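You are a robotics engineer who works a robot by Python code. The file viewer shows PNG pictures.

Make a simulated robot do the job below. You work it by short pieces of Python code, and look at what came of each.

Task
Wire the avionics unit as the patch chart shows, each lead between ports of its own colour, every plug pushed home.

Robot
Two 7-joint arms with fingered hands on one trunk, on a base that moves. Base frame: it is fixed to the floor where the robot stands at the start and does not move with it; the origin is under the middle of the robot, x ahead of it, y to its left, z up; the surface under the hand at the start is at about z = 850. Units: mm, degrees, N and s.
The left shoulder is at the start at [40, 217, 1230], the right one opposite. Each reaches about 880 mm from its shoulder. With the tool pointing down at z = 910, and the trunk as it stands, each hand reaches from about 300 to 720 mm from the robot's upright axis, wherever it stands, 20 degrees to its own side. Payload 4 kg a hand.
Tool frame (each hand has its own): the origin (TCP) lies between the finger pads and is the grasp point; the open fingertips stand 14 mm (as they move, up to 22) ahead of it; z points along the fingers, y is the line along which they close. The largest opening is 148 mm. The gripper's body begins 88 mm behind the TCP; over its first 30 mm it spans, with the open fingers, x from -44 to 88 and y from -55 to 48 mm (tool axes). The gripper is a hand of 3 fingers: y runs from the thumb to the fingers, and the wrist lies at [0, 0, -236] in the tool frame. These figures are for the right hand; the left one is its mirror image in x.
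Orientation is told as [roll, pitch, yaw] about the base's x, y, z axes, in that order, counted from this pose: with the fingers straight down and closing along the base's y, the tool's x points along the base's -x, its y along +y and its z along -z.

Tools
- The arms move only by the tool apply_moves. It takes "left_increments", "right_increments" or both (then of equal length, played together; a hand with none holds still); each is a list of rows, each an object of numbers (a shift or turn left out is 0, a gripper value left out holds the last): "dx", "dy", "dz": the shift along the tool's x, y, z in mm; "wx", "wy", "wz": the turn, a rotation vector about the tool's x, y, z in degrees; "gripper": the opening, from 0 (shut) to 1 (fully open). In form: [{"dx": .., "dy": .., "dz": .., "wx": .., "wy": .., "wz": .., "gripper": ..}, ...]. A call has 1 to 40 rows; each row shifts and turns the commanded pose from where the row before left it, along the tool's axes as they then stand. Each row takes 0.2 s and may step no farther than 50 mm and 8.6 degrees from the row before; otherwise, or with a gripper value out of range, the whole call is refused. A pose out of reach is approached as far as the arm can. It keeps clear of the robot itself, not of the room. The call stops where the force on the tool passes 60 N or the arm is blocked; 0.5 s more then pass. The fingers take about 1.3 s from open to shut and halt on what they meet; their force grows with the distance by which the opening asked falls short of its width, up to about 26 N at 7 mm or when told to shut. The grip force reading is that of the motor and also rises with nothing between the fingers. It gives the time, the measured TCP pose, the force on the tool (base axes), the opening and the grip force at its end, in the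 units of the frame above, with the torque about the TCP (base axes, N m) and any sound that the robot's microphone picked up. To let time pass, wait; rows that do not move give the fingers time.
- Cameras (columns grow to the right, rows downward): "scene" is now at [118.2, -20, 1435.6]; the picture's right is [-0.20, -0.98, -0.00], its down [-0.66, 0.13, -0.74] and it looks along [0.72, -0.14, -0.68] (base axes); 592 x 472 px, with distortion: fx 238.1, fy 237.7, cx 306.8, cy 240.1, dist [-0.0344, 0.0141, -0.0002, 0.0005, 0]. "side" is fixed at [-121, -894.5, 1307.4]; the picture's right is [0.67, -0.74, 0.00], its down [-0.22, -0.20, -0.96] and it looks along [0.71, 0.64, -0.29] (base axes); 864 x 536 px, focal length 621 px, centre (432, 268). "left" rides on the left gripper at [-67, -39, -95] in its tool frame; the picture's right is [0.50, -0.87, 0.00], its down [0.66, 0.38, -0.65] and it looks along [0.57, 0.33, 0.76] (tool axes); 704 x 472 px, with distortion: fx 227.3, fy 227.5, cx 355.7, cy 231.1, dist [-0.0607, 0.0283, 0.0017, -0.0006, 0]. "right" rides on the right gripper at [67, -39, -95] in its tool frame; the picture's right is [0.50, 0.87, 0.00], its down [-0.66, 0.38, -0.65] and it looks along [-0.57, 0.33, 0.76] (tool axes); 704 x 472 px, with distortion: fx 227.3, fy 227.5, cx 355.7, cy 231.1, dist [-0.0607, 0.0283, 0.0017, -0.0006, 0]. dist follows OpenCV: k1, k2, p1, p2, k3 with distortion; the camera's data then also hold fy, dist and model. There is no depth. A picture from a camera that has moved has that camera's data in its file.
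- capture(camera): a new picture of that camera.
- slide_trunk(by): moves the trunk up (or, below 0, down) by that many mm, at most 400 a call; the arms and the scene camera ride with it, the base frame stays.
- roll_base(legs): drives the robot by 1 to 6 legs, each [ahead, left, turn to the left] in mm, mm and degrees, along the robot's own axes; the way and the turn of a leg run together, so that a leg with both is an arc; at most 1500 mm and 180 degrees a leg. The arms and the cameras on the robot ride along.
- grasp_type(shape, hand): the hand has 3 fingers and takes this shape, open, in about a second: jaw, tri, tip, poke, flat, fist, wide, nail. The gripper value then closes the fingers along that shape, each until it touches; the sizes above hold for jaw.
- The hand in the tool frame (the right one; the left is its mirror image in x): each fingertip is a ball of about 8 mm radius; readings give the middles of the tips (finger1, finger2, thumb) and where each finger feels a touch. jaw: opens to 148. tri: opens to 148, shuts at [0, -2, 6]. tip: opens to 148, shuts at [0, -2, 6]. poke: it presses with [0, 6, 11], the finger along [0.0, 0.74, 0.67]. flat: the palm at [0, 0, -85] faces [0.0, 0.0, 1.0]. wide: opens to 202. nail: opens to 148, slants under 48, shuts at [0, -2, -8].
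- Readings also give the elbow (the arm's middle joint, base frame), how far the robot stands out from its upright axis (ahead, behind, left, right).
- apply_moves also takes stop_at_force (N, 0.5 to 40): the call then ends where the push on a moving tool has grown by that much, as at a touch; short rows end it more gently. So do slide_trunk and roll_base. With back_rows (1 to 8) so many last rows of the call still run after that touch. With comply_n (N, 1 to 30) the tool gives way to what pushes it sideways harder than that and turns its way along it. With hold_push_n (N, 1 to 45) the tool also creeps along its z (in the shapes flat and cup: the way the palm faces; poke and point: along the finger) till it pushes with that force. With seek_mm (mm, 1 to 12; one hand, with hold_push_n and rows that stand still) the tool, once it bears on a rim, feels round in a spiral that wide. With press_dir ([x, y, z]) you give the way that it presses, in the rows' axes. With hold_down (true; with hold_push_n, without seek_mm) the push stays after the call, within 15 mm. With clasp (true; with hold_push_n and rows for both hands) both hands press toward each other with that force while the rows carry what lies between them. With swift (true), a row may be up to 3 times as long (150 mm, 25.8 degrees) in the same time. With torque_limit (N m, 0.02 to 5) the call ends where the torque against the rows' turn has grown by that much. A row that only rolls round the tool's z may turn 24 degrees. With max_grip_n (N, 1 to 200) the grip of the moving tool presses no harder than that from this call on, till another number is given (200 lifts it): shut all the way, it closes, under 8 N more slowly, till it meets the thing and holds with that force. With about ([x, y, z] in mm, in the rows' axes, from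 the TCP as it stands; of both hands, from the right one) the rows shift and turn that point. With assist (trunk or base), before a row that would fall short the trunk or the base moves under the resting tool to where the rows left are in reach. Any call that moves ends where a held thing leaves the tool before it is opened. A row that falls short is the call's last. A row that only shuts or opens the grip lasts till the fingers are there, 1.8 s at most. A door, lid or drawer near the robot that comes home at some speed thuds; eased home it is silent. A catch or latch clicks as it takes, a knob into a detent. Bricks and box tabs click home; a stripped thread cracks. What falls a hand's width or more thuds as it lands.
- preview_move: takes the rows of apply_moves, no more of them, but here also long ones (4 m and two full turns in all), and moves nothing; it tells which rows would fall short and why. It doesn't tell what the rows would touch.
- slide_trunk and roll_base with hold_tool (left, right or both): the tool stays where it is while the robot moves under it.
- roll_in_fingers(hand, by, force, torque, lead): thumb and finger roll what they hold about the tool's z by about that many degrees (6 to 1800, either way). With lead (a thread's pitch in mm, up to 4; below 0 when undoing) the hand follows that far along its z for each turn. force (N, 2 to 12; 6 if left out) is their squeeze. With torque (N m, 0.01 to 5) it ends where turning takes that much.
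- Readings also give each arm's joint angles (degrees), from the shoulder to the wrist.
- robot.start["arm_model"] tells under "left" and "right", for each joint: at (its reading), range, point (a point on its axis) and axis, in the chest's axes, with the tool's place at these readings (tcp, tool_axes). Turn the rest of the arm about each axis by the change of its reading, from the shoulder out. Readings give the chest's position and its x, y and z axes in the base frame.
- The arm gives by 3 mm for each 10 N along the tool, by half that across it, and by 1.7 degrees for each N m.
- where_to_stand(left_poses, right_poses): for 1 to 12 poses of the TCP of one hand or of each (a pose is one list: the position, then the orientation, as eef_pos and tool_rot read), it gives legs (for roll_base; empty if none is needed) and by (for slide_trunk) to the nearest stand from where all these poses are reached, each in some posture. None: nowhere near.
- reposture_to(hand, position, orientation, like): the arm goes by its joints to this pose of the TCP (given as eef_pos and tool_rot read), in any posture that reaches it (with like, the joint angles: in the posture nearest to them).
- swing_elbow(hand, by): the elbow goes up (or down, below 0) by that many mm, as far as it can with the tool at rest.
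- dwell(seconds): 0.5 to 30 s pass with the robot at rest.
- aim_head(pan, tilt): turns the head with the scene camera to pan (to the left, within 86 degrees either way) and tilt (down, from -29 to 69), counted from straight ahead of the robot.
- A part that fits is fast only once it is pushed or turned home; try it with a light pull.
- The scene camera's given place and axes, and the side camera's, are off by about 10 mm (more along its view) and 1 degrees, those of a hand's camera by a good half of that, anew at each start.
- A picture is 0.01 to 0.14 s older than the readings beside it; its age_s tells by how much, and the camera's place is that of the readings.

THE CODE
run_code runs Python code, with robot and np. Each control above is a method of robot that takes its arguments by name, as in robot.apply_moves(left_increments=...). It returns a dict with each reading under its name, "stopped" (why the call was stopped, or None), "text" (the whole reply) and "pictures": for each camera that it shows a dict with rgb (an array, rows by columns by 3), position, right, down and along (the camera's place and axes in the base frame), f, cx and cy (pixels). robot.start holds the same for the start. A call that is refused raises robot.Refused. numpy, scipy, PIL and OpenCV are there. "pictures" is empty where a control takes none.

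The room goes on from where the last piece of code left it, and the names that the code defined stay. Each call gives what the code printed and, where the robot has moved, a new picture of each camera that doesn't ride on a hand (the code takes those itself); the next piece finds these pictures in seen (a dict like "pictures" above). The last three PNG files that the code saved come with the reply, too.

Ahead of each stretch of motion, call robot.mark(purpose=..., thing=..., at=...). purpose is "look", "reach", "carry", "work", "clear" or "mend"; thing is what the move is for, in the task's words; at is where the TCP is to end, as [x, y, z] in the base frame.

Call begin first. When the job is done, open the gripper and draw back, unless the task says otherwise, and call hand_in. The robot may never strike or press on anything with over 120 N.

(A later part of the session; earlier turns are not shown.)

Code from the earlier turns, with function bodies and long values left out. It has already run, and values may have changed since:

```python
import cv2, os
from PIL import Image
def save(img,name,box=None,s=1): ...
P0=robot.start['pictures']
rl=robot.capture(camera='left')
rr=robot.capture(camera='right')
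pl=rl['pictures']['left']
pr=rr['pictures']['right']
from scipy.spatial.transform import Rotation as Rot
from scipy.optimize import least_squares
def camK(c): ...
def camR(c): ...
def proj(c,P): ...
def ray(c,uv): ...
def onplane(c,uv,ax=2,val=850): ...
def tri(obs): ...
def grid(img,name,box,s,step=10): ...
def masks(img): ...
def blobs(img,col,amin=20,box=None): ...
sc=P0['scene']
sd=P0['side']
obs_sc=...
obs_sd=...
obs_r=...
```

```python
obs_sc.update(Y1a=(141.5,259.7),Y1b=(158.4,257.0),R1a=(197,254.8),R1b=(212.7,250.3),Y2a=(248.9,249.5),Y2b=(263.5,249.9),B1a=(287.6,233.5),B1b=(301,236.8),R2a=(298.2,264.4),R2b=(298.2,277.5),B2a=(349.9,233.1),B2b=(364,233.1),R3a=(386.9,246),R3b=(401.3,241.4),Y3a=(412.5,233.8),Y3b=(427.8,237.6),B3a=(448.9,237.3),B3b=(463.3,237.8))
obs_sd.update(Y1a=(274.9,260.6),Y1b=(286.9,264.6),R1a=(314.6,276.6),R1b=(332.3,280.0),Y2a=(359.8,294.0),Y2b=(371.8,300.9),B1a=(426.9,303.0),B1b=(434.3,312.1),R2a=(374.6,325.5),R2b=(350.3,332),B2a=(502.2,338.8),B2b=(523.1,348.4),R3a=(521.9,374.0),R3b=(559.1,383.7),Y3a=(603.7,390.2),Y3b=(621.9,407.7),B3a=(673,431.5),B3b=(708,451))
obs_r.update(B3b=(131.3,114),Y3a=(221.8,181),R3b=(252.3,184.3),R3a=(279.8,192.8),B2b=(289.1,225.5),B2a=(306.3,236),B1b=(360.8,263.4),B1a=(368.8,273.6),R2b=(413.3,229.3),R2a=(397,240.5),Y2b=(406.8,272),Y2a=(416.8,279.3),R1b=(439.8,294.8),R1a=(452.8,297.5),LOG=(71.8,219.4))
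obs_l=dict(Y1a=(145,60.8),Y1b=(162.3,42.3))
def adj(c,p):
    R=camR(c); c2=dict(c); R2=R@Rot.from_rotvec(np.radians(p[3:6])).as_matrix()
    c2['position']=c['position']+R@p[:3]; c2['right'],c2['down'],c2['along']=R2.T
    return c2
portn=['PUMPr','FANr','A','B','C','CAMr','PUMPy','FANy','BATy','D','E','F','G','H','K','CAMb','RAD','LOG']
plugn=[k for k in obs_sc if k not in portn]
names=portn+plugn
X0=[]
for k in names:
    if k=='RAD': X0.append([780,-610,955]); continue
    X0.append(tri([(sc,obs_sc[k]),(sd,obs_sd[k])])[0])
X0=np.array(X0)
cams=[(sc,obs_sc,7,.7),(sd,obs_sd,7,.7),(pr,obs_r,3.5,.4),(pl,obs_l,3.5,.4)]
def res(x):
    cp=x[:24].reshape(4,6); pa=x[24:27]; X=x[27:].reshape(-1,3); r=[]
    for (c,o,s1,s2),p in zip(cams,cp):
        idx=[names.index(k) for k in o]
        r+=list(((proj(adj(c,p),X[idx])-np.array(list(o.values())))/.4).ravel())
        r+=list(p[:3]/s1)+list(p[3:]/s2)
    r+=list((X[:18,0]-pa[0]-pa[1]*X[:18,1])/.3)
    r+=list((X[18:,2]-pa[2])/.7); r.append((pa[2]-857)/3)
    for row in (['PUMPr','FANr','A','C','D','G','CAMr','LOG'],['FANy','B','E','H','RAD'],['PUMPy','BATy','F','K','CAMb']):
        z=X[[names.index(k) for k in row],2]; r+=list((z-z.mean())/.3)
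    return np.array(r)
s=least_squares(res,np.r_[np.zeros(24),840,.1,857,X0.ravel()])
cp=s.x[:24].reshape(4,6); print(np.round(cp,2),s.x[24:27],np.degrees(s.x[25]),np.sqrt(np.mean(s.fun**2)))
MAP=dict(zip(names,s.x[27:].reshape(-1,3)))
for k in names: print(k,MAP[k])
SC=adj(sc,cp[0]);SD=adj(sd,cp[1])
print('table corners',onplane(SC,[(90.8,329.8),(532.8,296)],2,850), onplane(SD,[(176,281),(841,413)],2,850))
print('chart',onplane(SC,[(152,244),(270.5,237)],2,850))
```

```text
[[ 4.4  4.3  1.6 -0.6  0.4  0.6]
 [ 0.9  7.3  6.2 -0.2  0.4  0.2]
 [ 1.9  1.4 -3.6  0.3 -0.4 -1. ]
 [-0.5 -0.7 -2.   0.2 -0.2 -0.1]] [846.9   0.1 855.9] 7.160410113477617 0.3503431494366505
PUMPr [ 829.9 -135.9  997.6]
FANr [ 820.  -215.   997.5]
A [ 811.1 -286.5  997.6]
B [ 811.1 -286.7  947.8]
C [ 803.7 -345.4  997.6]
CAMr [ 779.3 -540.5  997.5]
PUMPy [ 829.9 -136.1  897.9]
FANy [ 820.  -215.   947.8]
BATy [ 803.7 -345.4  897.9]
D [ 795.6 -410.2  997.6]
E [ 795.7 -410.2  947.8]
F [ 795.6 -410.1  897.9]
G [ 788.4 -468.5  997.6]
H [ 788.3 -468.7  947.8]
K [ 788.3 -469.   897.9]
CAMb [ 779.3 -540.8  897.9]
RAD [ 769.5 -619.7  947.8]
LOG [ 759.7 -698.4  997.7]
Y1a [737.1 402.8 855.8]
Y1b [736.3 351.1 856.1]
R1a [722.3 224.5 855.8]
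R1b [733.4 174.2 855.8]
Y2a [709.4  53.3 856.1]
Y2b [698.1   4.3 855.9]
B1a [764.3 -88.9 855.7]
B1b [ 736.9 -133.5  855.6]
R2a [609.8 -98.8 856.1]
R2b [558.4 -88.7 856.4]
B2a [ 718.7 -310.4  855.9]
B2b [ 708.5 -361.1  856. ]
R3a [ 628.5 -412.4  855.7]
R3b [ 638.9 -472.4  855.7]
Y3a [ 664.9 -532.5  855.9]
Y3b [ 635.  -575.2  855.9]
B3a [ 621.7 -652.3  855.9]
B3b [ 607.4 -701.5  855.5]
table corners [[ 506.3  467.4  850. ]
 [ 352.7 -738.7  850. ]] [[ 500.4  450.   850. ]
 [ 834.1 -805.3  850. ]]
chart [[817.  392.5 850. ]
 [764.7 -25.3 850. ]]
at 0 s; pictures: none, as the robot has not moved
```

```python
# shelf uprights: intersect vertical planes from two cameras
def vline(c1,uv1,c2,uv2):
    a=ray(c1,uv1)[0][:2]; b=ray(c2,uv2)[0][:2]
    t=np.linalg.solve(np.c_[a,-b],c2['position'][:2]-c1['position'][:2]); return c1['position'][:2]+a*t[0]
print('front upright',vline(SC,(60,285),SD,(185,150)),vline(SC,(150,362),SD,(200,330)))
print('rear upright',vline(SC,(45,45),SD,(334,60)))
# unit top
nrm=np.array([1,-s.x[25],0]); nrm/=np.linalg.norm(nrm); udir=np.array([nrm[1],-nrm[0],0])
def onface(c,uv,d=0):
    v=ray(c,uv); t=((MAP['A']-nrm*d-c['position'])@nrm)/(v@nrm); return c['position']+v*t[:,None]
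print('unit top',onface(SD,[(454,206),(797,283),(774,417)]))
# lead lengths
def L(c,pts,z=852):
    P=onplane(c,pts,2,z); return np.linalg.norm(np.diff(P,axis=0),axis=1).sum()
fa=lambda pts:[(90+x/6-.5,220+y/6-.5) for x,y in pts]; fb=lambda pts:[(330+x/7-.5,210+y/7-.5) for x,y in pts]
print('Y1',L(SC,fa([(302,268),(275,350),(210,470),(172,580),(175,612),(210,628),(262,612),(320,545),(350,470),(372,360),(402,256)])))
print('R1',L(SC,fa([(650,240),(661,300),(656,420),(678,525),(720,548),(775,535),(805,490),(803,390),(770,300),(745,210)])))
print('Y2',L(SC,fa([(945,210),(910,290),(870,380),(842,500),(850,540),(890,555),(935,540),(975,480),(1000,380),(1015,290),(1037,210)])))
print('B1',L(SC,fa([(1178,105),(1120,190),(1060,260),(1028,320),(1028,370),(1070,388),(1125,372),(1172,320),(1200,235),(1260,125)])))
print('R2',L(SC,fa([(1208,270),(1100,282),(950,280),(850,293),(805,335),(820,372),(900,386),(1050,363),(1208,349)])))
print('B2',L(SC,fb([(148,192),(168,310),(175,440),(215,505),(275,531),(325,513),(340,465),(325,400),(280,305),(248,190)])))
print('R3',L(SC,fb([(425,285),(530,435),(630,545),(710,610),(770,621),(806,590),(785,530),(690,410),(528,245)])))
print('Y3',L(SC,fb([(580,198),(568,300),(545,370),(545,470),(580,520),(630,543),(675,525),(697,450),(687,330),(687,228)])))
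print('B3',L(SC,fb([(850,222),(905,340),(935,445),(990,525),(1075,575),(1120,567),(1137,535),(1110,470),(1020,350),(955,228)])))
# arm model
AM=robot.start['arm_model']
def fk(h,q):
    m=AM[h]; T=np.eye(4); pts=[]
    for p,a,q0,qi in zip(m['point'],m['axis'],m['at'],q):
        p=np.array(p); a=np.array(a)/np.linalg.norm(a); R=Rot.from_rotvec(a*np.radians(qi-q0)).as_matrix()
        pts.append(T[:3,:3]@p+T[:3,3])
        D=np.eye(4); D[:3,:3]=R; D[:3,3]=p-R@p; T=T@D
    R0=np.array(m['tool_axes']).T
    return T[:3,:3]@np.array(m['tcp'])+T[:3,3], T[:3,:3]@R0, np.array(pts)
RB=np.diag([-1.,1,-1])
def rpy2R(r): return Rot.from_euler('xyz',r,degrees=True).as_matrix()@RB
def R2rpy(R): return Rot.from_matrix(R@RB).as_euler('xyz',degrees=True)
def Rtool(yaw,th=30):
    t=np.radians(th); z=np.array([np.cos(t),0,-np.sin(t)]); y=np.array([-np.sin(t),0,-np.cos(t)]); x=np.cross(y,z)
    return Rot.from_euler('z',yaw,degrees=True).as_matrix()@np.c_[x,y,z]
print(R2rpy(Rtool(-7)))
for h in('left','right'):
    print(h,fk(h,AM[h]['at'])[2])
im=np.hstack([grid(sd['rgb'],None,(280,0,450,200),4),grid(sc['rgb'],None,(100,20,270,220),4)]); Image.fromarray(im).save('a.png')
```

```text
front upright [595.4 523.1] [569.2 502.3]
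rear upright [1009.8  466.1]
unit top [[ 834.3 -100.6 1048.2]
 [ 754.7 -738.  1045.9]
 [ 754.5 -739.6  853. ]]
Y1 465.57723451219886
R1 464.2162351668397
Y2 459.50406876857716
B1 457.12524240155483
R2 447.0673087418827
B2 461.394676419004
R3 463.00443766318523
Y3 461.57774034165504
B3 460.7410249828948
[-60.   0.  83.]
left [[ 35.2 147.7   0.8]
 [ 35.2 217.8   0.7]
 [120.5 259.   55.7]
 [330.9 327.3 187.4]
 [397.  269.3 219.9]
 [493.1 111.3 258.9]
 [493.5 111.3 203.9]]
right [[  35.2 -145.1    1.1]
 [  35.2 -215.3    1.2]
 [  53.1 -297.    72. ]
 [ 124.  -479.6  238.9]
 [ 213.4 -451.4  241.7]
 [ 371.2 -353.3  207.7]
 [ 371.6 -353.3  152.7]]
at 0 s; pictures: a.png
```

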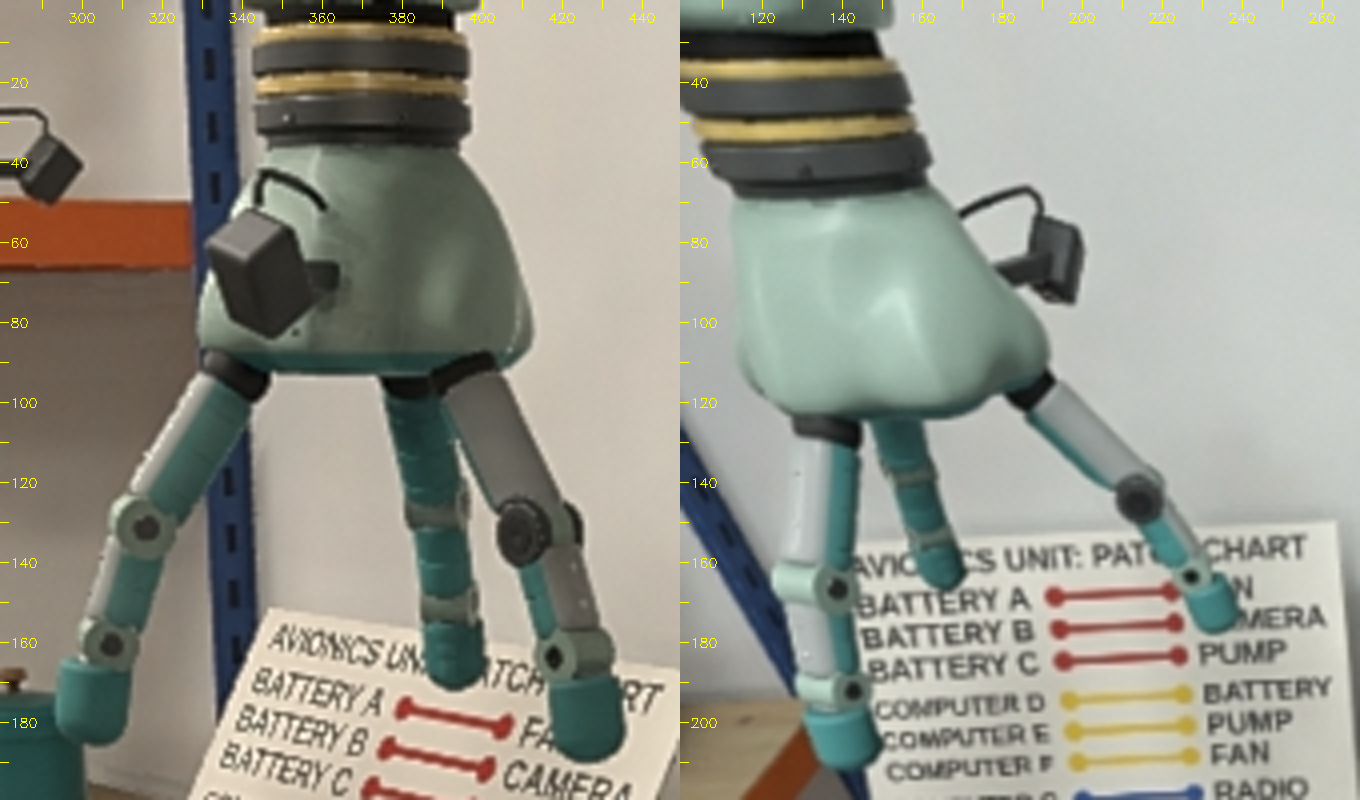

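```python
O=MAP['PUMPr'].copy(); O[2]=0
YAW=np.degrees(np.arctan2(nrm[1],nrm[0]))
def W(u,d,z): return O+udir*u-nrm*d+np.array([0,0,z])
def UD(P): P=np.array(P); return np.array([(P-O)@udir,-(P-O)@nrm,P[2]])
for k in names: print(k,UD(MAP[k]),end='; ')
ST={'r':robot.start}
def pose(h,r=None):
    r=r or ST['r']; return np.array(r[h+'_eef_pos'],float), rpy2R(r[h+'_tool_rot'])
def rows_from(p,R,poses):
    rows=[]
    for e in poses:
        p2,R2=e[0],e[1]
        d=R.T@(p2-p); w=np.degrees(Rot.from_matrix(R.T@R2).as_rotvec())
        row=dict(dx=float(d[0]),dy=float(d[1]),dz=float(d[2]),wx=float(w[0]),wy=float(w[1]),wz=float(w[2]))
        if len(e)>2 and e[2] is not None: row['gripper']=float(e[2])
        rows.append(row); p,R=p2,R2
    return rows
def lin(p,R,p2,R2,n):
    rv=Rot.from_matrix(R.T@R2).as_rotvec()
    return [(p+(p2-p)*t,R@Rot.from_rotvec(rv*t).as_matrix()) for t in np.arange(1,n+1)/n]
print()
for h,y in(('right',-80),('left',80)):
    p,R=pose(h); p2=np.array([620,y,900.]); 
    r=robot.preview_move(**{h+'_increments':rows_from(p,R,lin(p,R,p2,Rtool(0),20))})
    print(h,r)
```

```text
PUMPr [  0.    0.  997.6]; FANr [ 79.8  -0.  997.5]; A [151.7   0.  997.6]; B [152.    0.  947.8]; C [211.1   0.  997.6]; CAMr [407.8   0.  997.5]; PUMPy [  0.2  -0.  897.9]; FANy [ 79.7  -0.  947.8]; BATy [211.2  -0.  897.9]; D [276.4   0.  997.6]; E [276.4  -0.  947.8]; F [276.3   0.  897.9]; G [335.2   0.  997.6]; H [335.4   0.  947.8]; K [335.6  -0.  897.9]; CAMb [408.1   0.  897.9]; RAD [487.5  -0.  947.8]; LOG [566.9  -0.  997.7]; Y1a [-523.   158.9  855.8]; Y1b [-471.6  153.3  856.1]; R1a [-344.3  151.4  855.8]; R1b [-295.7  134.3  855.8]; Y2a [-172.8  143.1  856.1]; Y2b [-122.7  148.2  855.9]; B1a [-38.5  70.9 855.7]; B1b [  9.2  92.6 855.6]; R2a [ -9.5 223.  856.1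]; R2b [-13.2 275.3 856.4]; B2a [186.9  88.7 855.9]; B2b [238.5  92.6 856. ]; R3a [299.4 165.5 855.7]; R3b [357.6 147.8 855.7]; Y3a [414.  114.5 855.9]; Y3b [460.1 138.9 855.9]; B3a [538.2 142.5 855.9]; B3b [588.8 150.6 855.5]; 
right {'stopped': None, 'text': 'right hand would fall short: row 12, 13, 14, 15, 16, 17, 18, 19, 20 (row 12: joint 1, 2 at its end (1 is at the shoulder); short by 17.0 mm and 4.0 degrees; another posture of the arm reaches the last pose; with assist the robot looks for a place from which the rows are in reach)\nright fingertips at the last pose, as now bent (base frame): [[604.0, -150.0, 864.0], [605.0, -8.0, 864.0], [666.0, -79.0, 971.0]]', 'right hand would fall short': 'row 12, 13, 14, 15, 16, 17, 18, 19, 20 (row 12: joint 1, 2 at its end (1 is at the shoulder); short by 17.0 mm and 4.0 degrees; another posture of the arm reaches the last pose; with assist the robot looks for a place from which the rows are in reach)', 'right fingertips at the last pose, as now bent (base frame)': [[604.0, -150.0, 864.0], [605.0, -8.0, 864.0], [666.0, -79.0, 971.0]], 'pictures': {}}
left {'stopped': None, 'text': 'left hand would fall short: row 15, 16, 17, 18, 19, 20 (row 15: joint 5 at its end (1 is at the shoulder); short by 5.0 mm and 1.0 degrees; another posture of the arm reaches the last pose; with assist the robot looks for a place from which the rows are in reach)\nleft fingertips at the last pose, as now bent (base frame): [[604.0, 153.0, 862.0], [604.0, 11.0, 862.0], [665.0, 82.0, 969.0]]', 'left hand would fall short': 'row 15, 16, 17, 18, 19, 20 (row 15: joint 5 at its end (1 is at the shoulder); short by 5.0 mm and 1.0 degrees; another posture of the arm reaches the last pose; with assist the robot looks for a place from which the rows are in reach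)', 'left fingertips at the last pose, as now bent (base frame)': [[604.0, 153.0, 862.0], [604.0, 11.0, 862.0], [665.0, 82.0, 969.0]], 'pictures': {}}
at 0 s; pictures: scene, side
```

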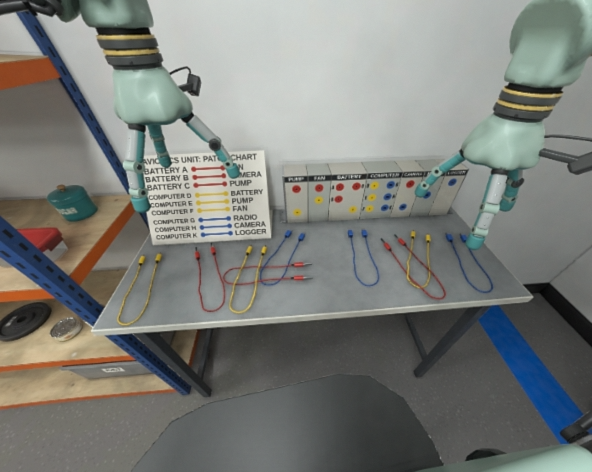

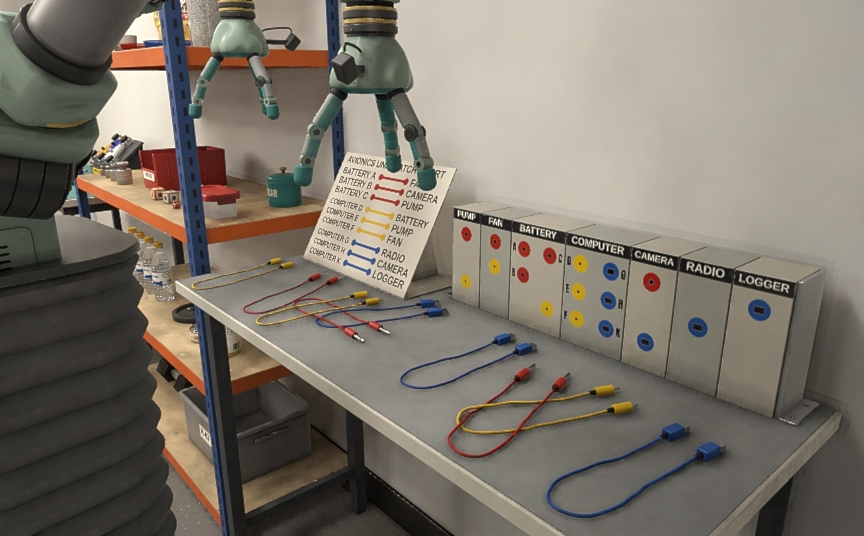

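```python
def rv2m(a,t):
    K=np.array([[0,-a[2],a[1]],[a[2],0,-a[0]],[-a[1],a[0],0]]); return np.eye(3)+np.sin(t)*K+(1-np.cos(t))*K@K
AMn={h:(np.array(m['point']),np.array([np.array(a)/np.linalg.norm(a) for a in m['axis']]),np.array(m['at']),np.array(m['tcp']),np.array(m['tool_axes']).T,np.array(m['range'])) for h,m in AM.items()}
def fkj(h,q):
    P,A,q0,tcp,R0,_=AMn[h]; Rr=np.eye(3); t=np.zeros(3); pts=[];ax=[]
    for p,a,dq in zip(P,A,np.radians(q-q0)):
        pts.append(Rr@p+t); ax.append(Rr@a); R=rv2m(a,dq); t=t+Rr@(p-R@p); Rr=Rr@R
    e=Rr@tcp+t; pts=np.array(pts);ax=np.array(ax)
    return e,Rr@R0,pts,np.vstack([np.cross(ax,e-pts).T/300,ax.T])
def ik(h,p,R,q,it=60,center=0.0):
    q=np.array(q,float); lim=AMn[h][5]
    for i in range(it):
        e,Re,pts,J=fkj(h,q); err=np.r_[(p-e)/300,Rot.from_matrix(R@Re.T).as_rotvec()]
        Ji=J.T@np.linalg.inv(J@J.T+1e-4*np.eye(6)); dq=Ji@err
        if center and i<it-8:
            x=(q-lim.mean(1))/((lim[:,1]-lim[:,0])/2); dq+=(np.eye(7)-Ji@J)@(-center*x**5)
        elif np.abs(err).max()<5e-4: break
        dq*=min(1,.3/(np.abs(dq).max()+1e-9)); q=np.clip(q+np.degrees(dq),lim[:,0],lim[:,1])
    e,Re,pts,J=fkj(h,q); err=np.r_[(p-e)/300,Rot.from_matrix(R@Re.T).as_rotvec()]
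    return q,np.abs(err).max()<3e-3,pts,np.linalg.svd(J)[1][-1],np.minimum(q-lim[:,0],lim[:,1]-q).min()
rng=np.random.default_rng(0)
for h,y in(('right',-80),('left',80)):
    lim=AMn[h][5]; sols=[]
    for i in range(120):
        q,ok,pts,sv,mg=ik(h,np.array([640,y,900-1230.]),Rtool(0),rng.uniform(lim[:,0],lim[:,1]))
        if ok and mg>15: sols.append((q,pts[3],sv,mg))
    print(h)
    for q,el,sv,mg in sorted(sols,key=lambda a:a[1][2])[::2]: print(q.round(0),el.round(0),round(sv,2),round(mg))
```

```text
right
[ 22.  -4. -21.  98. 141.  75.   1.] [ 199. -178. -324.] 0.38 19
[  24.   -1.  -25.   98.    5.  -77. -131.] [ 208. -199. -321.] 0.39 22
[ 28.   6. -35.  98. 143.  80.  16.] [ 228. -239. -309.] 0.39 21
[  30.    9.  -39.   98.   10.  -81. -114.] [ 236. -253. -303.] 0.4 32
[ 34.  14. -48.  98. 145.  84.  28.] [ 256. -282. -283.] 0.39 19
[ 40.  18. -58.  98.  18. -86. -93.] [ 278. -306. -257.] 0.41 41
[ 44.  20. -64.  98.  20. -86. -88.] [ 291. -317. -240.] 0.41 43
[ 57.  24. -84.  98.  26. -87. -70.] [ 329. -336. -181.] 0.4 46
[ 63.  24. -91.  98.  28. -87. -64.] [ 342. -337. -158.] 0.4 46
[  78.   21. -113.   98.   33.  -85.  -46.] [ 375. -321.  -85.] 0.39 34
[  88.   15. -131.   98.   36.  -81.  -32.] [ 393. -287.  -29.] 0.39 16
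left
[ 29.   8. -38.  97. 143.  82.  19.] [ 236.  252. -304.] 0.39 21
[  34.   13.  -47.   97.   13.  -84. -105.] [ 255.  280. -286.] 0.4 36
[  35.   14.  -48.   97.   14.  -84. -104.] [ 257.  283. -283.] 0.4 37
[ 39.  17. -55.  97.  16. -85. -96.] [ 273.  301. -265.] 0.41 40
[ 44.  20. -63.  97.  19. -87. -89.] [ 289.  316. -245.] 0.41 43
[ 47.  21. -68.  97.  21. -87. -84.] [ 301.  324. -228.] 0.4 44
[  83.   18. -122.   97.   35.  -84.  -39.] [385. 308. -58.] 0.39 25
[  88.   15. -130.   97.   37.  -82.  -32.] [393. 290. -32.] 0.39 17
at 0 s; pictures: none, as the robot has not moved
```

```python
QN=np.array([57,24,-84,98,26,-87,-70.])
def chk(h,stand,u,d,z,yaw=0,th=30,cz=1230,hd=0):
    Rb=Rot.from_euler('z',hd,degrees=True).as_matrix()
    p=Rb.T@np.array([stand[1]-d,stand[0]-u,z-cz]); q,ok,pts,sv,mg=ik(h,p,Rb.T@Rtool(yaw,th),QN,center=.15)
    return ok,q.round(0),(pts[3]+[0,0,cz]).round(0),round(sv,2),round(mg)
for st in [(380,720)]:
    for h,u,d,z,yw in[('left',538,150,858,5),('right',589,158,858,5),('left',335,20,898,0),('right',567,20,998,0),('left',414,120,858,-25),('right',460,145,858,-25),('left',80,20,948,0),('right',276,20,898,0),('left',187,95,858,-5),('right',238,100,858,-5),('left',299,170,858,20),('right',357,155,858,20),('left',152,20,948,0),('right',408,20,998,0)]:
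        print(h,u,d,z,chk(h,st,u,d,z,yw))
for h,y in(('right',-210),('left',0)):
    q1,ok,pts,sv,mg=ik(h,np.array([500,y,1040-1230.]),Rtool(0),QN,center=.15); q0=AMn[h][2]; print(h,q1,ok)
    for t in np.linspace(0,1,11):
        e,R,pts,J=fkj(h,q0+(q1-q0)*t); print((e+[0,0,1230]).round(0),(pts[3]+[0,0,1230]).round(0),(pts[5]+[0,0,1230]).round(0))
```

```text
left 538 150 858 (np.True_, array([  47.,  -15.,  -82.,   66.,   16., -101.,  -62.]), array([ 290.,   92., 1000.]), np.float64(0.35), 8)
right 589 158 858 (np.True_, array([ 43.,  47., -79., 113.,  11., -70., -77.]), array([ 225., -464., 1040.]), np.float64(0.35), 31)
left 335 20 898 (np.True_, array([ 58.,  14., -79.,  79.,  23., -77., -80.]), array([ 346.,  279., 1046.]), np.float64(0.41), 37)
right 567 20 998 (np.True_, array([ 67.,  36., -77.,  97.,  38., -75., -88.]), array([ 325., -408., 1118.]), np.float64(0.38), 47)
left 414 120 858 (np.True_, array([ 53.,  20., -86.,  94.,  15., -62., -90.]), array([ 321.,  311., 1021.]), np.float64(0.38), 43)
right 460 145 858 (np.True_, array([  35.,    8.,  -63.,   93.,   15., -119.,  -60.]), array([ 258., -238.,  941.]), np.float64(0.47), 31)
left 80 20 948 (np.True_, array([ 64.,  48., -80.,  91.,  30., -53., -94.]), array([ 279.,  468., 1119.]), np.float64(0.34), 53)
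right 276 20 898 (np.True_, array([ 61.,  -9., -81.,  54.,  20., -75., -77.]), array([ 348., -129., 1062.]), np.float64(0.29), 14)
left 187 95 858 (np.True_, array([ 49.,  41., -80., 100.,  14., -64., -81.]), array([ 265.,  432., 1042.]), np.float64(0.37), 44)
right 238 100 858 (np.True_, array([ 52., -15., -82.,  58.,  16., -91., -65.]), array([ 310.,  -94., 1021.]), np.float64(0.31), 8)
left 299 170 858 (np.True_, array([  32.,   11.,  -63.,  101.,   14., -118.,  -64.]), array([240., 260., 930.]), np.float64(0.46), 34)
right 357 155 858 (np.True_, array([ 48.,  21., -84., 102.,  15., -75., -85.]), array([ 300., -316.,  999.]), np.float64(0.38), 42)
left 152 20 948 (np.True_, array([ 63.,  40., -79.,  93.,  30., -65., -89.]), array([ 305.,  429., 1100.]), np.float64(0.38), 51)
right 408 20 998 (np.True_, array([ 67.,  14., -77.,  87.,  37., -90., -79.]), array([ 371., -278., 1100.]), np.float64(0.41), 37)
right [  60.8   51.6  -73.5  143.6   51.6 -114.1  -62. ] True
[ 373. -353. 1202.] [ 124. -480. 1469.] [ 371. -353. 1438.]
[ 390. -335. 1188.] [  89. -515. 1435.] [ 345. -406. 1408.]
[ 417. -312. 1195.] [  63. -543. 1392.] [ 322. -442. 1367.]
[ 448. -302. 1215.] [  49. -564. 1343.] [ 307. -459. 1320.]
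[ 479. -309. 1232.] [  48. -577. 1291.] [ 300. -458. 1273.]
[ 507. -324. 1230.] [  61. -581. 1241.] [ 301. -438. 1230.]
[ 530. -332. 1202.] [  86. -576. 1195.] [ 306. -404. 1195.]
[ 543. -320. 1155.] [ 121. -564. 1158.] [ 311. -360. 1172.]
[ 541. -288. 1103.] [ 163. -544. 1132.] [ 313. -309. 1159.]
[ 524. -247. 1062.] [ 210. -517. 1118.] [ 308. -258. 1156.]
[ 500. -210. 1040.] [ 257. -484. 1118.] [ 296. -210. 1158.]
left [  31.6   -5.6  -47.1  127.5   29.1 -140.7  -92.2] True
[ 495.  111. 1253.] [ 331.  327. 1417.] [ 493.  111. 1489.]
[ 497.    4. 1201.] [ 360.  310. 1373.] [ 495.   72. 1426.]
[ 465. -110. 1187.] [ 382.  293. 1323.] [ 486.   38. 1369.]
[ 423. -199. 1220.] [ 395.  276. 1270.] [ 468.   10. 1319.]
[ 406. -243. 1281.] [ 399.  259. 1215.] [ 443.  -10. 1278.]
[ 430. -242. 1332.] [ 394.  242. 1160.] [ 416.  -24. 1245.]
[ 483. -209. 1341.] [ 380.  225. 1106.] [ 388.  -30. 1219.]
[ 534. -161. 1295.] [ 357.  208. 1055.] [ 362.  -31. 1200.]
[ 557. -108. 1211.] [ 326.  192. 1009.] [ 337.  -25. 1184.]
[ 542.  -54. 1117.] [287. 176. 968.] [ 316.  -15. 1171.]
[ 500.    0. 1040.] [243. 160. 935.] [ 296.    0. 1158.]
at 0 s; pictures: none, as the robot has not moved
```

```python
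LOGP=[]
def upd(r):
    ST['r']=r
    if r.get('stopped'): print('STOPPED:',r['stopped'])
    return r
def snap(h,tag=''):
    c=robot.capture(camera=h)['pictures'][h]; c['tag']=tag; c['hand']=h
    if h in('left','right'): c['tp'],c['tR']=pose(h); c['tips']=np.array(ST['r'][h+'_fingertips'])
    LOGP.append(c); return c
def show(h=None):
    r=ST['r']
    for h in ([h] if h else ('left','right')):
        p,R=pose(h); print(h,'udz',UD(p),'rot',np.array(r[h+'_tool_rot'])-[-60,0,90+YAW],'F',r[h+'_wrist_force'],'open',r[h+'_opening'],'gf',r[h+'_finger_force'],'q',np.round(r[h+'_joint angles']),'elb',UD(r[h+'_elbow']).round())
for c,h in((pl,'left'),(pr,'right')):
    c['tag']='start';c['hand']=h;c['tp'],c['tR']=pose(h);c['tips']=np.array(ST['r'][h+'_fingertips']);LOGP.append(c)
robot.mark(purpose='reach',thing='blue lead',at=[545,-240,1050])
r=upd(robot.reposture_to(hand='right',position=[545,-240,1050],orientation=list(R2rpy(Rtool(0))),like=[60,50,-78,130,45,-95,-65]))
robot.mark(purpose='reach',thing='blue lead',at=[545,60,1050])
r=upd(robot.reposture_to(hand='left',position=[545,60,1050],orientation=list(R2rpy(Rtool(0))),like=[60,15,-78,125,45,-115,-65]))
print(r['text'])
a=snap('left','rep');b=snap('right','rep')
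save(np.vstack([a['rgb'],b['rgb']]),'c.png',None,1.5)
```

```text
t: 13.7
left_eef_pos: [544.6, 59.9, 1049.9]
left_tool_rot: [-59.9, -0.2, 89.9]
left_wrist_force: [-0.3, 0.1, -0.2]
left_moment: [-0.02, -0.01, -0.05]
left_opening: 147.7
left_finger_force: 0.1
left_shape: jaw
left_fingertips: [[-70.9, 41.3, 6.1], [71.0, 40.5, 6.4], [0.7, -81.5, 5.9]]
left_joint angles: [76.9, 23.8, -88.5, 129.1, 66.7, -132.5, -38.2]
left_elbow: [378.4, 338.4, 1153.2]
right_eef_pos: [543.9, -240.9, 1050.1]
right_tool_rot: [-60.0, 0.1, 90.1]
right_wrist_force: [0.3, 0.0, -0.5]
right_moment: [-0.01, 0.0, 0.01]
right_opening: 147.8
right_finger_force: 0.1
right_shape: jaw
right_fingertips: [[70.6, 39.8, 5.7], [-70.5, 41.1, 6.0], [-0.3, -81.9, 6.8]]
right_joint angles: [66.7, 56.3, -75.7, 136.9, 48.9, -99.5, -70.2]
right_elbow: [247.0, -503.7, 1147.9]
trunk travel left (down, up): [-400.0, 106.0]
robot x, y, heading: [4.0, 0.6, 0.1]
stands out: [601.0, 276.0, 396.0, 575.0]
chest position: [4.7, -1.6, 1232.0]
chest axes: [[1.0, 0.0, -0.0042], [0.0, 1.0, 0.0009], [0.0042, -0.0009, 1.0]]
head pan, tilt: [-11.3, 42.4]
at 14 s; pictures: scene, side, c.png
```

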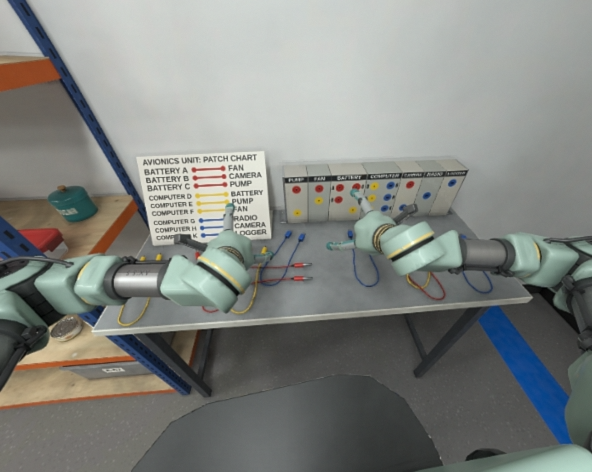

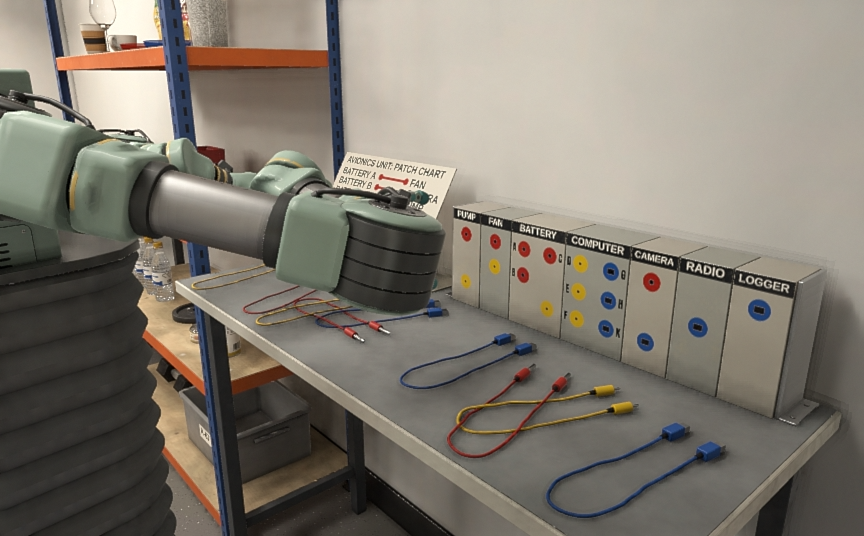

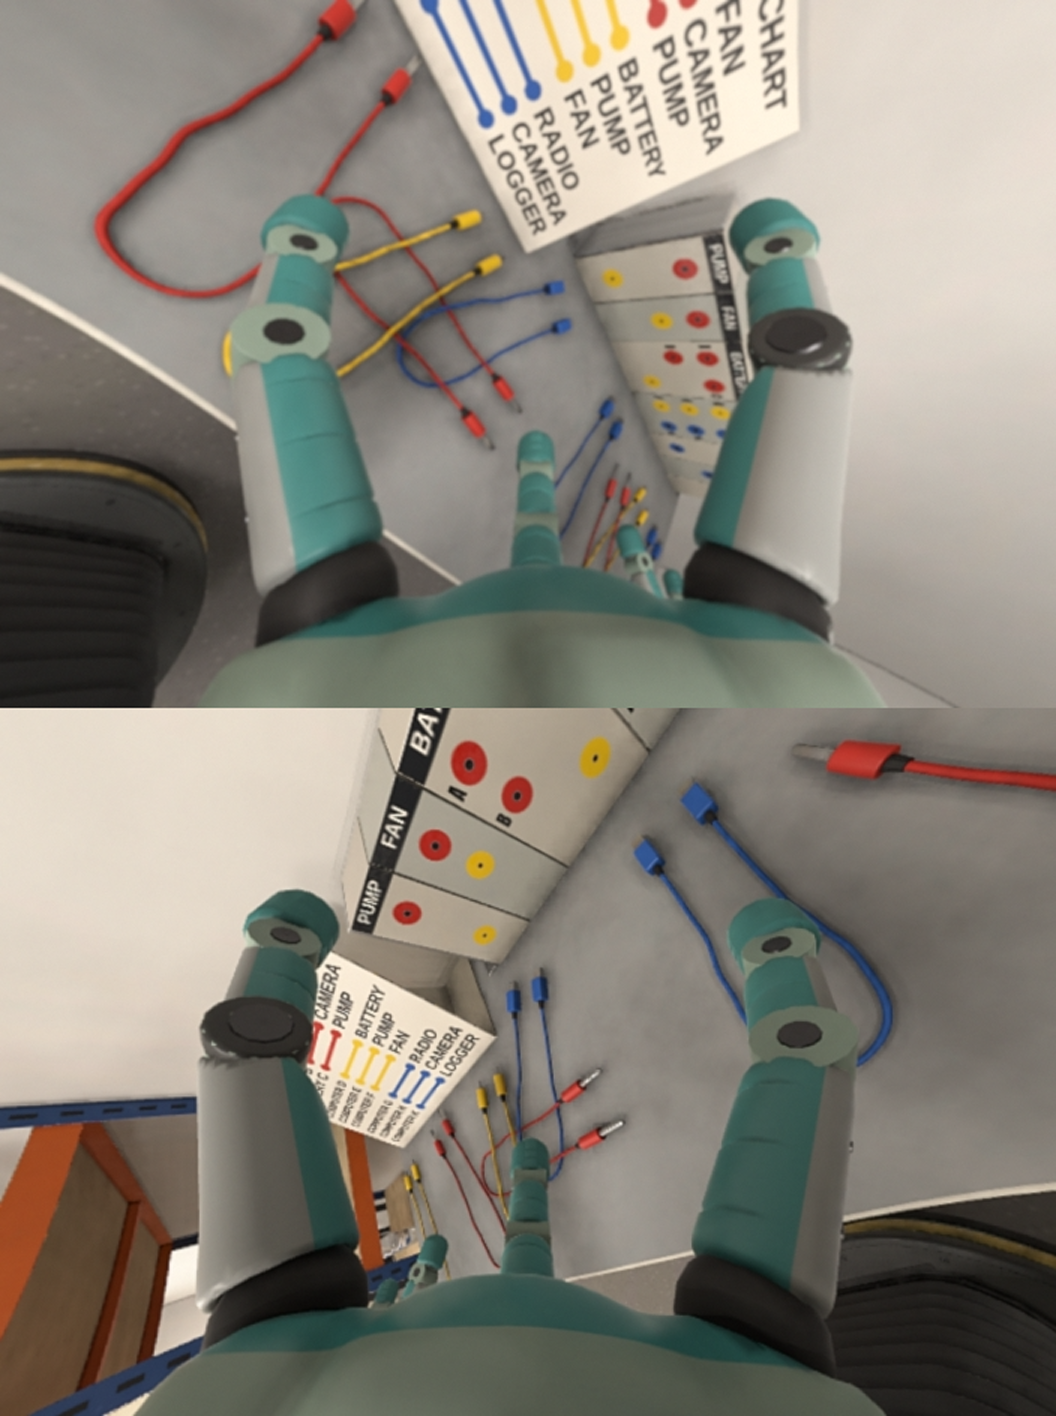

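```python
def drive(u,d,hd=0,**kw):
    x,y,h=ST['r']['robot x, y, heading']; T=W(u,d,0); th=np.radians(YAW+hd-h)
    D=Rot.from_euler('z',-h,degrees=True).as_matrix()[:2,:2]@(T[:2]-[x,y])
    if abs(th)>1e-3: D=np.linalg.solve(np.array([[np.sin(th),-(1-np.cos(th))],[1-np.cos(th),np.sin(th)]])/th,D)
    r=upd(robot.roll_base(legs=[[float(D[0]),float(D[1]),float(np.degrees(th))]],**kw))
    b=r['robot x, y, heading']; print('base',UD([b[0],b[1],0]),b[2]-YAW); return r
robot.mark(purpose='reach',thing='blue lead',at=list(W(690,180,1050)))
r=drive(450,720); show()
a=snap('left','st1');b=snap('right','st1')
save(np.vstack([a['rgb'],b['rgb']]),'c.png',None,1.5)
```

```text
base [447.7 727.5   0. ] -0.8765219461387188
left udz [ 401.8  181.6 1049.5] rot [ 0.1 -0.3 -1. ] F [0.2, 0.3, -0.5] open 147.7 gf 0.1 q [  77.   24.  -88.  129.   67. -133.  -38.] elb [ 120.  343. 1152.]
right udz [ 702.4  185.8 1049. ] rot [ 0.   0.  -0.8] F [-0.1, 0.6, 0.1] open 147.8 gf 0.1 q [ 67.  56. -76. 137.  49. -99. -70.] elb [ 960.  482. 1150.]
at 17 s; pictures: scene, side, c.png
```

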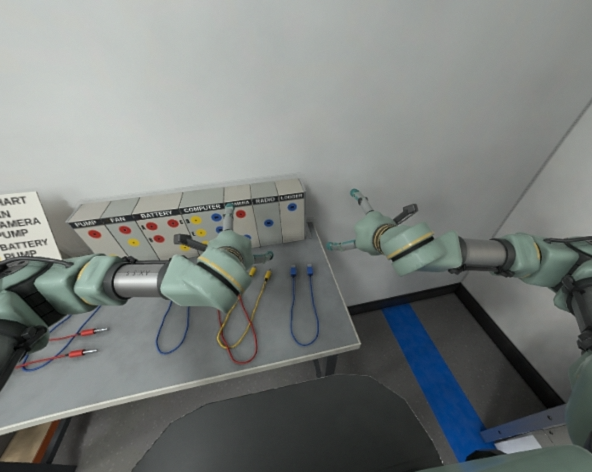

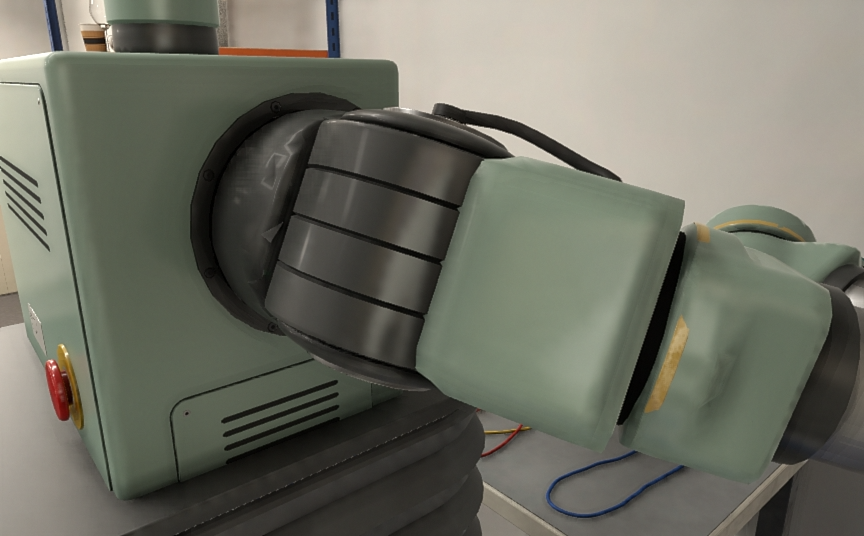

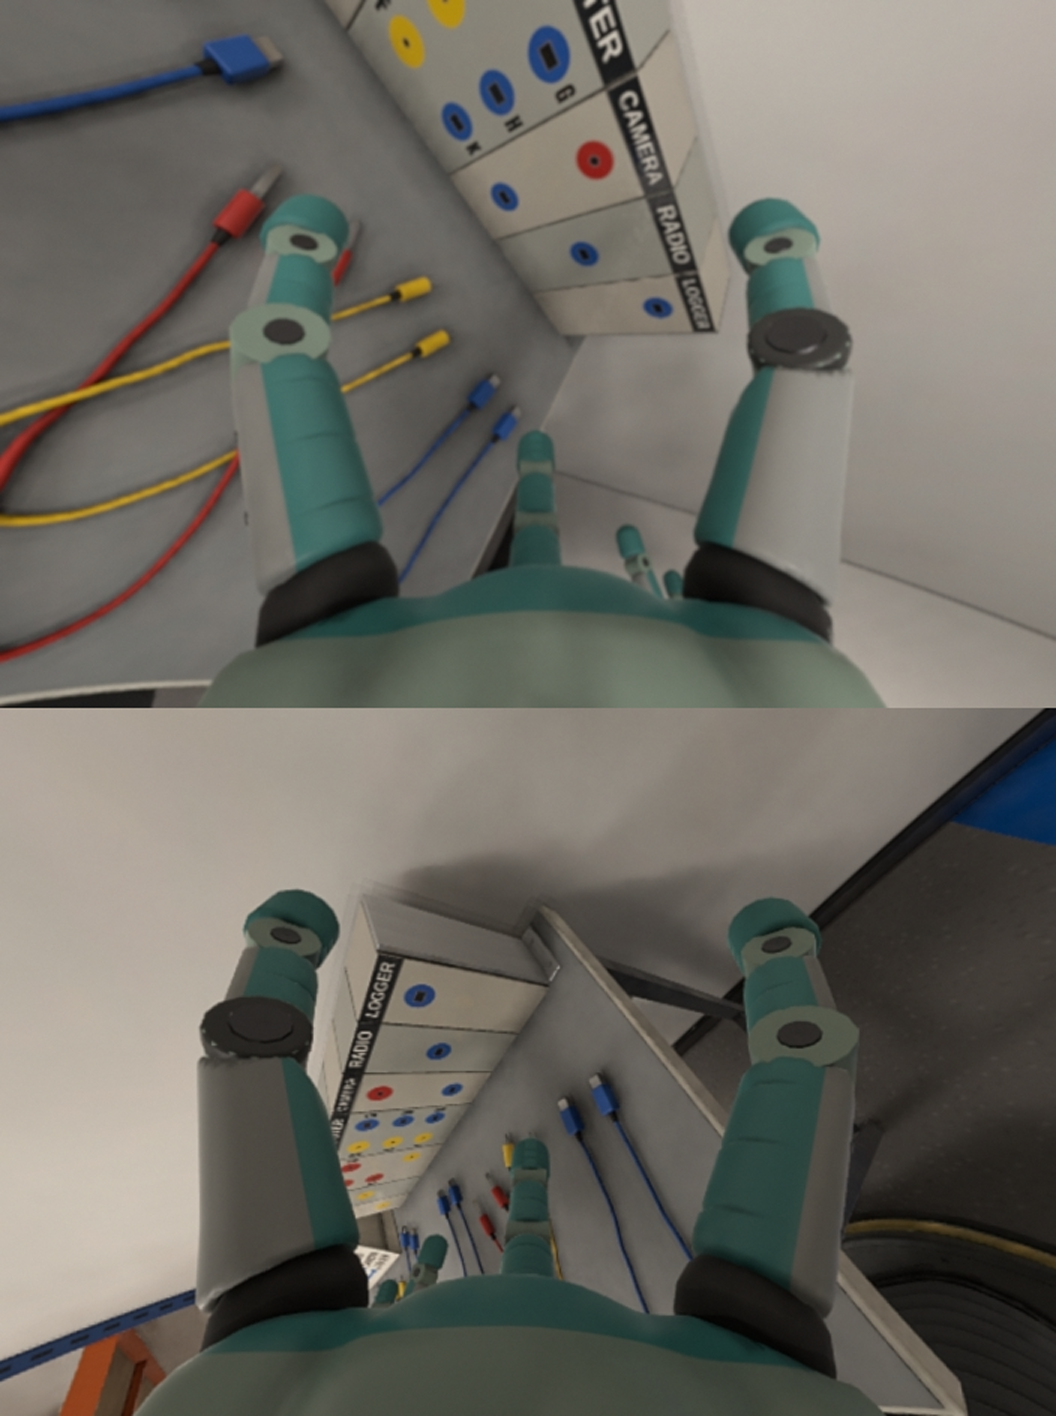

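```python
PCOL={k:'r' for k in['PUMPr','FANr','A','B','C','CAMr']}; PCOL.update({k:'y' for k in['PUMPy','FANy','BATy','D','E','F']}); PCOL.update({k:'b' for k in['G','H','K','CAMb','RAD','LOG']})
PU={k:UD(MAP[k])[[0,2]] for k in portn}
HE={'left':cp[3].copy(),'right':cp[2].copy(),'scene':cp[0].copy(),'side':cp[1].copy()}
def cal(c): return adj(c,HE[c['hand']])
def chroma(im,col):
    f=im.astype(np.float32)+4; R,G,B=f[...,0],f[...,1],f[...,2]
    if col=='r': return R-(G+B)/2
    if col=='y': return (R+G)/2-B
    return B-R
def warp(c,P0_,e1,e2,half,res=.25):
    n=int(2*half/res)+1; g=(np.arange(n)-(n-1)/2)*res; X,Y=np.meshgrid(g,g)
    P=P0_+X.reshape(-1,1)*e1+Y.reshape(-1,1)*e2
    uv=proj(c,P).reshape(n,n,2).astype(np.float32)
    return cv2.remap(c['rgb'],uv[...,0],uv[...,1],cv2.INTER_CUBIC),g,uv
from scipy.ndimage import map_coordinates, gaussian_filter
ZU=np.array([0,0,1.])
def findport(c0,k,off=np.zeros(3),rad=None,dbg=False):
    c=cal(c0); P=W(PU[k][0],0,PU[k][1])+off
    q=(P-c['position'])@camR(c)
    if q[2]<30 or np.hypot(q[0],q[1])/q[2]>1.9: return None
    uv0=proj(c,P)[0]; Hh,Ww=c['rgb'].shape[:2]
    if not(3<uv0[0]<Ww-3 and 3<uv0[1]<Hh-3): return None
    im,g,uv=warp(c,P,udir,-ZU,30,.5); ch=gaussian_filter(chroma(im,PCOL[k]),.6)
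    m=masks(im)[PCOL[k]].astype(np.uint8); n,lab,stt,cen=cv2.connectedComponentsWithStats(m)
    best=[i for i in range(1,n) if stt[i,4]>400]
    if not best: return None
    i=min(best,key=lambda i:np.hypot(*(cen[i]-60))); ctr=cen[i].copy()
    ang=np.arange(72)/72*2*np.pi; rr=np.arange(20,44,.25)
    for it in range(3):
        xs=ctr[0]+np.outer(np.cos(ang),rr); ys=ctr[1]+np.outer(np.sin(ang),rr)
        v=map_coordinates(ch,[ys,xs],order=1,mode='nearest'); hi=np.median(v[:,:8]); lo=np.median(v[:,-8:]); pts=[]
        for a,vv,x_,y_ in zip(ang,v,xs,ys):
            if abs(vv[2]-hi)>.3*(hi-lo) or abs(vv[-3]-lo)>.2*(hi-lo): continue
            j=np.argmax(vv<(hi+lo)/2)
            if j<1: continue
            uvj=uv[int(np.clip(y_[j],0,120)),int(np.clip(x_[j],0,120))]
            if not(2<uvj[0]<Ww-3 and 2<uvj[1]<Hh-3): continue
            rj=rr[j-1]+.25*(vv[j-1]-(hi+lo)/2)/(vv[j-1]-vv[j]); pts.append(ctr+rj*np.array([np.cos(a),np.sin(a)]))
        if len(pts)<30: return None
        pts=np.array(pts)
        f=least_squares(lambda x:np.r_[np.hypot(*(pts-x[:2]).T)-x[2],(x[2]-2*rad)*3 if rad else 0],np.r_[ctr,30],loss='cauchy',f_scale=.6); ctr=f.x[:2]
    Pm=P+udir*(ctr[0]-60)*.5-ZU*(ctr[1]-60)*.5
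    return dict(uv=proj(c,Pm)[0],P=Pm,rad=f.x[2]/2,n=int((np.abs(f.fun[:-1])<1.2).sum()),dist=np.linalg.norm(q))
for c in LOGP:
    c['ports']={}
    for k in portn:
        f=findport(c,k)
        if f and f['n']>=50: c['ports'][k]=f
    print(c['hand'],c['tag'],[(k,(UD(f['P'])[[0,2]]-PU[k]).round(1).tolist(),round(f['rad'],1),f['n']) for k,f in c['ports'].items()])
```

```text
left start []
right start [('FANr', [0.2, -0.3], np.float64(14.9), 72), ('A', [0.3, -0.4], np.float64(14.8), 72), ('B', [0.0, -0.4], np.float64(14.9), 72), ('C', [0.1, -0.4], np.float64(14.6), 72), ('FANy', [0.2, -0.4], np.float64(14.9), 65), ('BATy', [0.2, -0.2], np.float64(14.9), 72), ('D', [-0.1, -0.3], np.float64(14.7), 72), ('E', [-0.2, -0.4], np.float64(14.7), 72), ('F', [-0.0, -0.4], np.float64(14.8), 72), ('H', [-0.1, -0.4], np.float64(14.9), 72), ('K', [-0.2, -0.4], np.float64(15.1), 71), ('LOG', [-0.7, -0.7], np.float64(15.0), 72)]
left rep [('PUMPr', [-7.1, -0.2], np.float64(14.4), 72), ('FANr', [-9.2, -0.9], np.float64(14.5), 72), ('A', [-10.7, -1.6], np.float64(14.5), 68), ('B', [-11.9, -0.5], np.float64(14.5), 66), ('C', [-12.4, -2.2], np.float64(14.6), 68), ('PUMPy', [-8.9, 2.4], np.float64(14.5), 72), ('FANy', [-10.1, 0.3], np.float64(14.5), 72), ('BATy', [-13.9, 0.5], np.float64(14.7), 56), ('E', [-15.4, -2.0], np.float64(14.7), 60), ('F', [-15.9, -0.2], np.float64(14.6), 51)]
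right rep [('PUMPr', [-0.1, 3.1], np.float64(14.4), 72), ('FANr', [-1.3, 3.0], np.float64(14.5), 72), ('A', [-2.0, 2.8], np.float64(14.5), 72), ('B', [-2.3, 3.6], np.float64(14.5), 72), ('PUMPy', [-0.3, 4.9], np.float64(14.5), 72), ('FANy', [-1.3, 3.8], np.float64(14.4), 72), ('BATy', [-3.0, 4.5], np.float64(14.5), 72)]
left st1 [('CAMr', [-1.2, 4.6], np.float64(14.0), 72), ('F', [2.8, 9.5], np.float64(14.0), 72), ('G', [1.7, 4.9], np.float64(14.1), 72), ('H', [1.1, 6.8], np.float64(14.1), 72), ('K', [0.4, 9.1], np.float64(14.1), 72), ('CAMb', [-2.5, 8.8], np.float64(14.0), 72), ('RAD', [-5.1, 6.1], np.float64(14.1), 72), ('LOG', [-7.5, 3.5], np.float64(14.1), 72)]
right st1 [('CAMr', [7.7, 4.4], np.float64(14.7), 72), ('K', [9.5, 7.1], np.float64(15.0), 54), ('CAMb', [7.5, 6.8], np.float64(15.0), 63), ('RAD', [6.2, 5.2], np.float64(14.8), 72), ('LOG', [4.5, 3.9], np.float64(14.5), 69)]
at 17 s; pictures: none, as the robot has not moved
```

```python
COLS=[['PUMPr','PUMPy'],['FANr','FANy'],['A','B'],['C','BATy'],['D','E','F'],['G','H','K'],['CAMr','CAMb'],['RAD'],['LOG']]
ROWS=[['PUMPy','BATy','F','K','CAMb'],['FANy','B','E','H','RAD'],['PUMPr','FANr','A','C','D','G','CAMr','LOG']]
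ci={k:i for i,cc in enumerate(COLS) for k in cc}; ri={k:i for i,cc in enumerate(ROWS) for k in cc}
def bundle(pics,sp=.5,sa=.15,verbose=True,extra=None,apply=True):
    global O,nrm,udir,YAW,PU
    u0=np.array([PU[cc[0]][0] for cc in COLS]); z0=PU['K'][1]
    def unpack(x):
        yw=np.radians(x[13]); n=np.array([np.cos(yw),np.sin(yw),0]); ud=np.array([n[1],-n[0],0])
        return O+nrm*x[12],n,ud,x[14:23],x[23]+np.array([0,1,2])*x[24]
    def res(x,det=False):
        O2,n,ud,us,zs=unpack(x); r=[]
        he={'left':x[:6],'right':x[6:12]}
        for h in he: r+=list(he[h][:3]/3.5)+list(he[h][3:]/.5)
        for i,c in enumerate(pics):
            pp=x[25+6*i:31+6*i]; c2=adj(c,he[c['hand']]); c2=adj(c2,pp)
            ks=list(c['ports']); P=np.array([O2+ud*us[ci[k]]+ZU*zs[ri[k]] for k in ks])
            e=proj(c2,P)-np.array([c['ports'][k]['uv'] for k in ks])
            if det: print(c['hand'],c['tag'],len(ks),np.abs(e).max().round(2),[round(v,2) for v in pp])
            r+=list((e/.2).ravel())+list(pp[:3]/sp)+list(pp[3:]/sa)
        r+=list((np.diff(us)-np.diff(u0))/2); r.append((x[24]-50)/.3)
        if extra: r+=list(extra(he))
        return np.array(r)
    x0=np.r_[HE['left'],HE['right'],0,YAW,u0,z0,50,np.zeros(6*len(pics))]
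    f=least_squares(res,x0,loss='soft_l1',f_scale=2)
    cov=np.linalg.inv(f.jac.T@f.jac); sdv=np.sqrt(np.diag(cov))
    if verbose:
        res(f.x,True)
        with np.printoptions(precision=2): print('L',f.x[:6],sdv[:6],'\nR',f.x[6:12],sdv[6:12],'\npanel',f.x[12:25],sdv[12:15],sdv[23])
    if apply:
        HE['left']=f.x[:6];HE['right']=f.x[6:12]
        O,nrm,udir,us,zs=unpack(f.x); YAW=f.x[13]; O=O+udir*us[0]; us=us-us[0]
        PU={k:np.array([us[ci[k]],zs[ri[k]]]) for k in portn}
    return f
f=bundle([c for c in LOGP if len(c['ports'])>2])
print(O,YAW)
```

```text
right start 12 0.06 [np.float64(-0.07), np.float64(0.08), np.float64(0.02), np.float64(-0.02), np.float64(-0.09), np.float64(-0.13)]
left rep 10 0.12 [np.float64(0.09), np.float64(-0.04), np.float64(-0.08), np.float64(-0.03), np.float64(0.1), np.float64(-0.02)]
right rep 7 0.05 [np.float64(0.1), np.float64(-0.01), np.float64(-0.1), np.float64(0.01), np.float64(0.04), np.float64(0.06)]
left st1 8 0.09 [np.float64(-0.17), np.float64(-0.01), np.float64(-0.02), np.float64(-0.0), np.float64(-0.1), np.float64(-0.01)]
right st1 5 0.05 [np.float64(0.01), np.float64(-0.02), np.float64(0.04), np.float64(0.03), np.float64(0.03), np.float64(-0.0)]
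L [-4.97 -2.29 -7.46 -0.32  0.02 -0.44] [2.25 2.23 1.62 0.18 0.17 0.15] 
R [ 2.22  2.56 -2.25  0.19 -0.17 -1.06] [1.36 1.48 2.86 0.15 0.15 0.16] 
panel [  4.8   -7.    -5.12  74.81 147.47 207.19 272.73 332.16 404.79 484.78 564.65 895.49  50.02] [1.69 0.13 1.9 ] 2.4952644298180435
[ 835.3 -131.4    0. ] -7.001625493422214
at 17 s; pictures: none, as the robot has not moved
```

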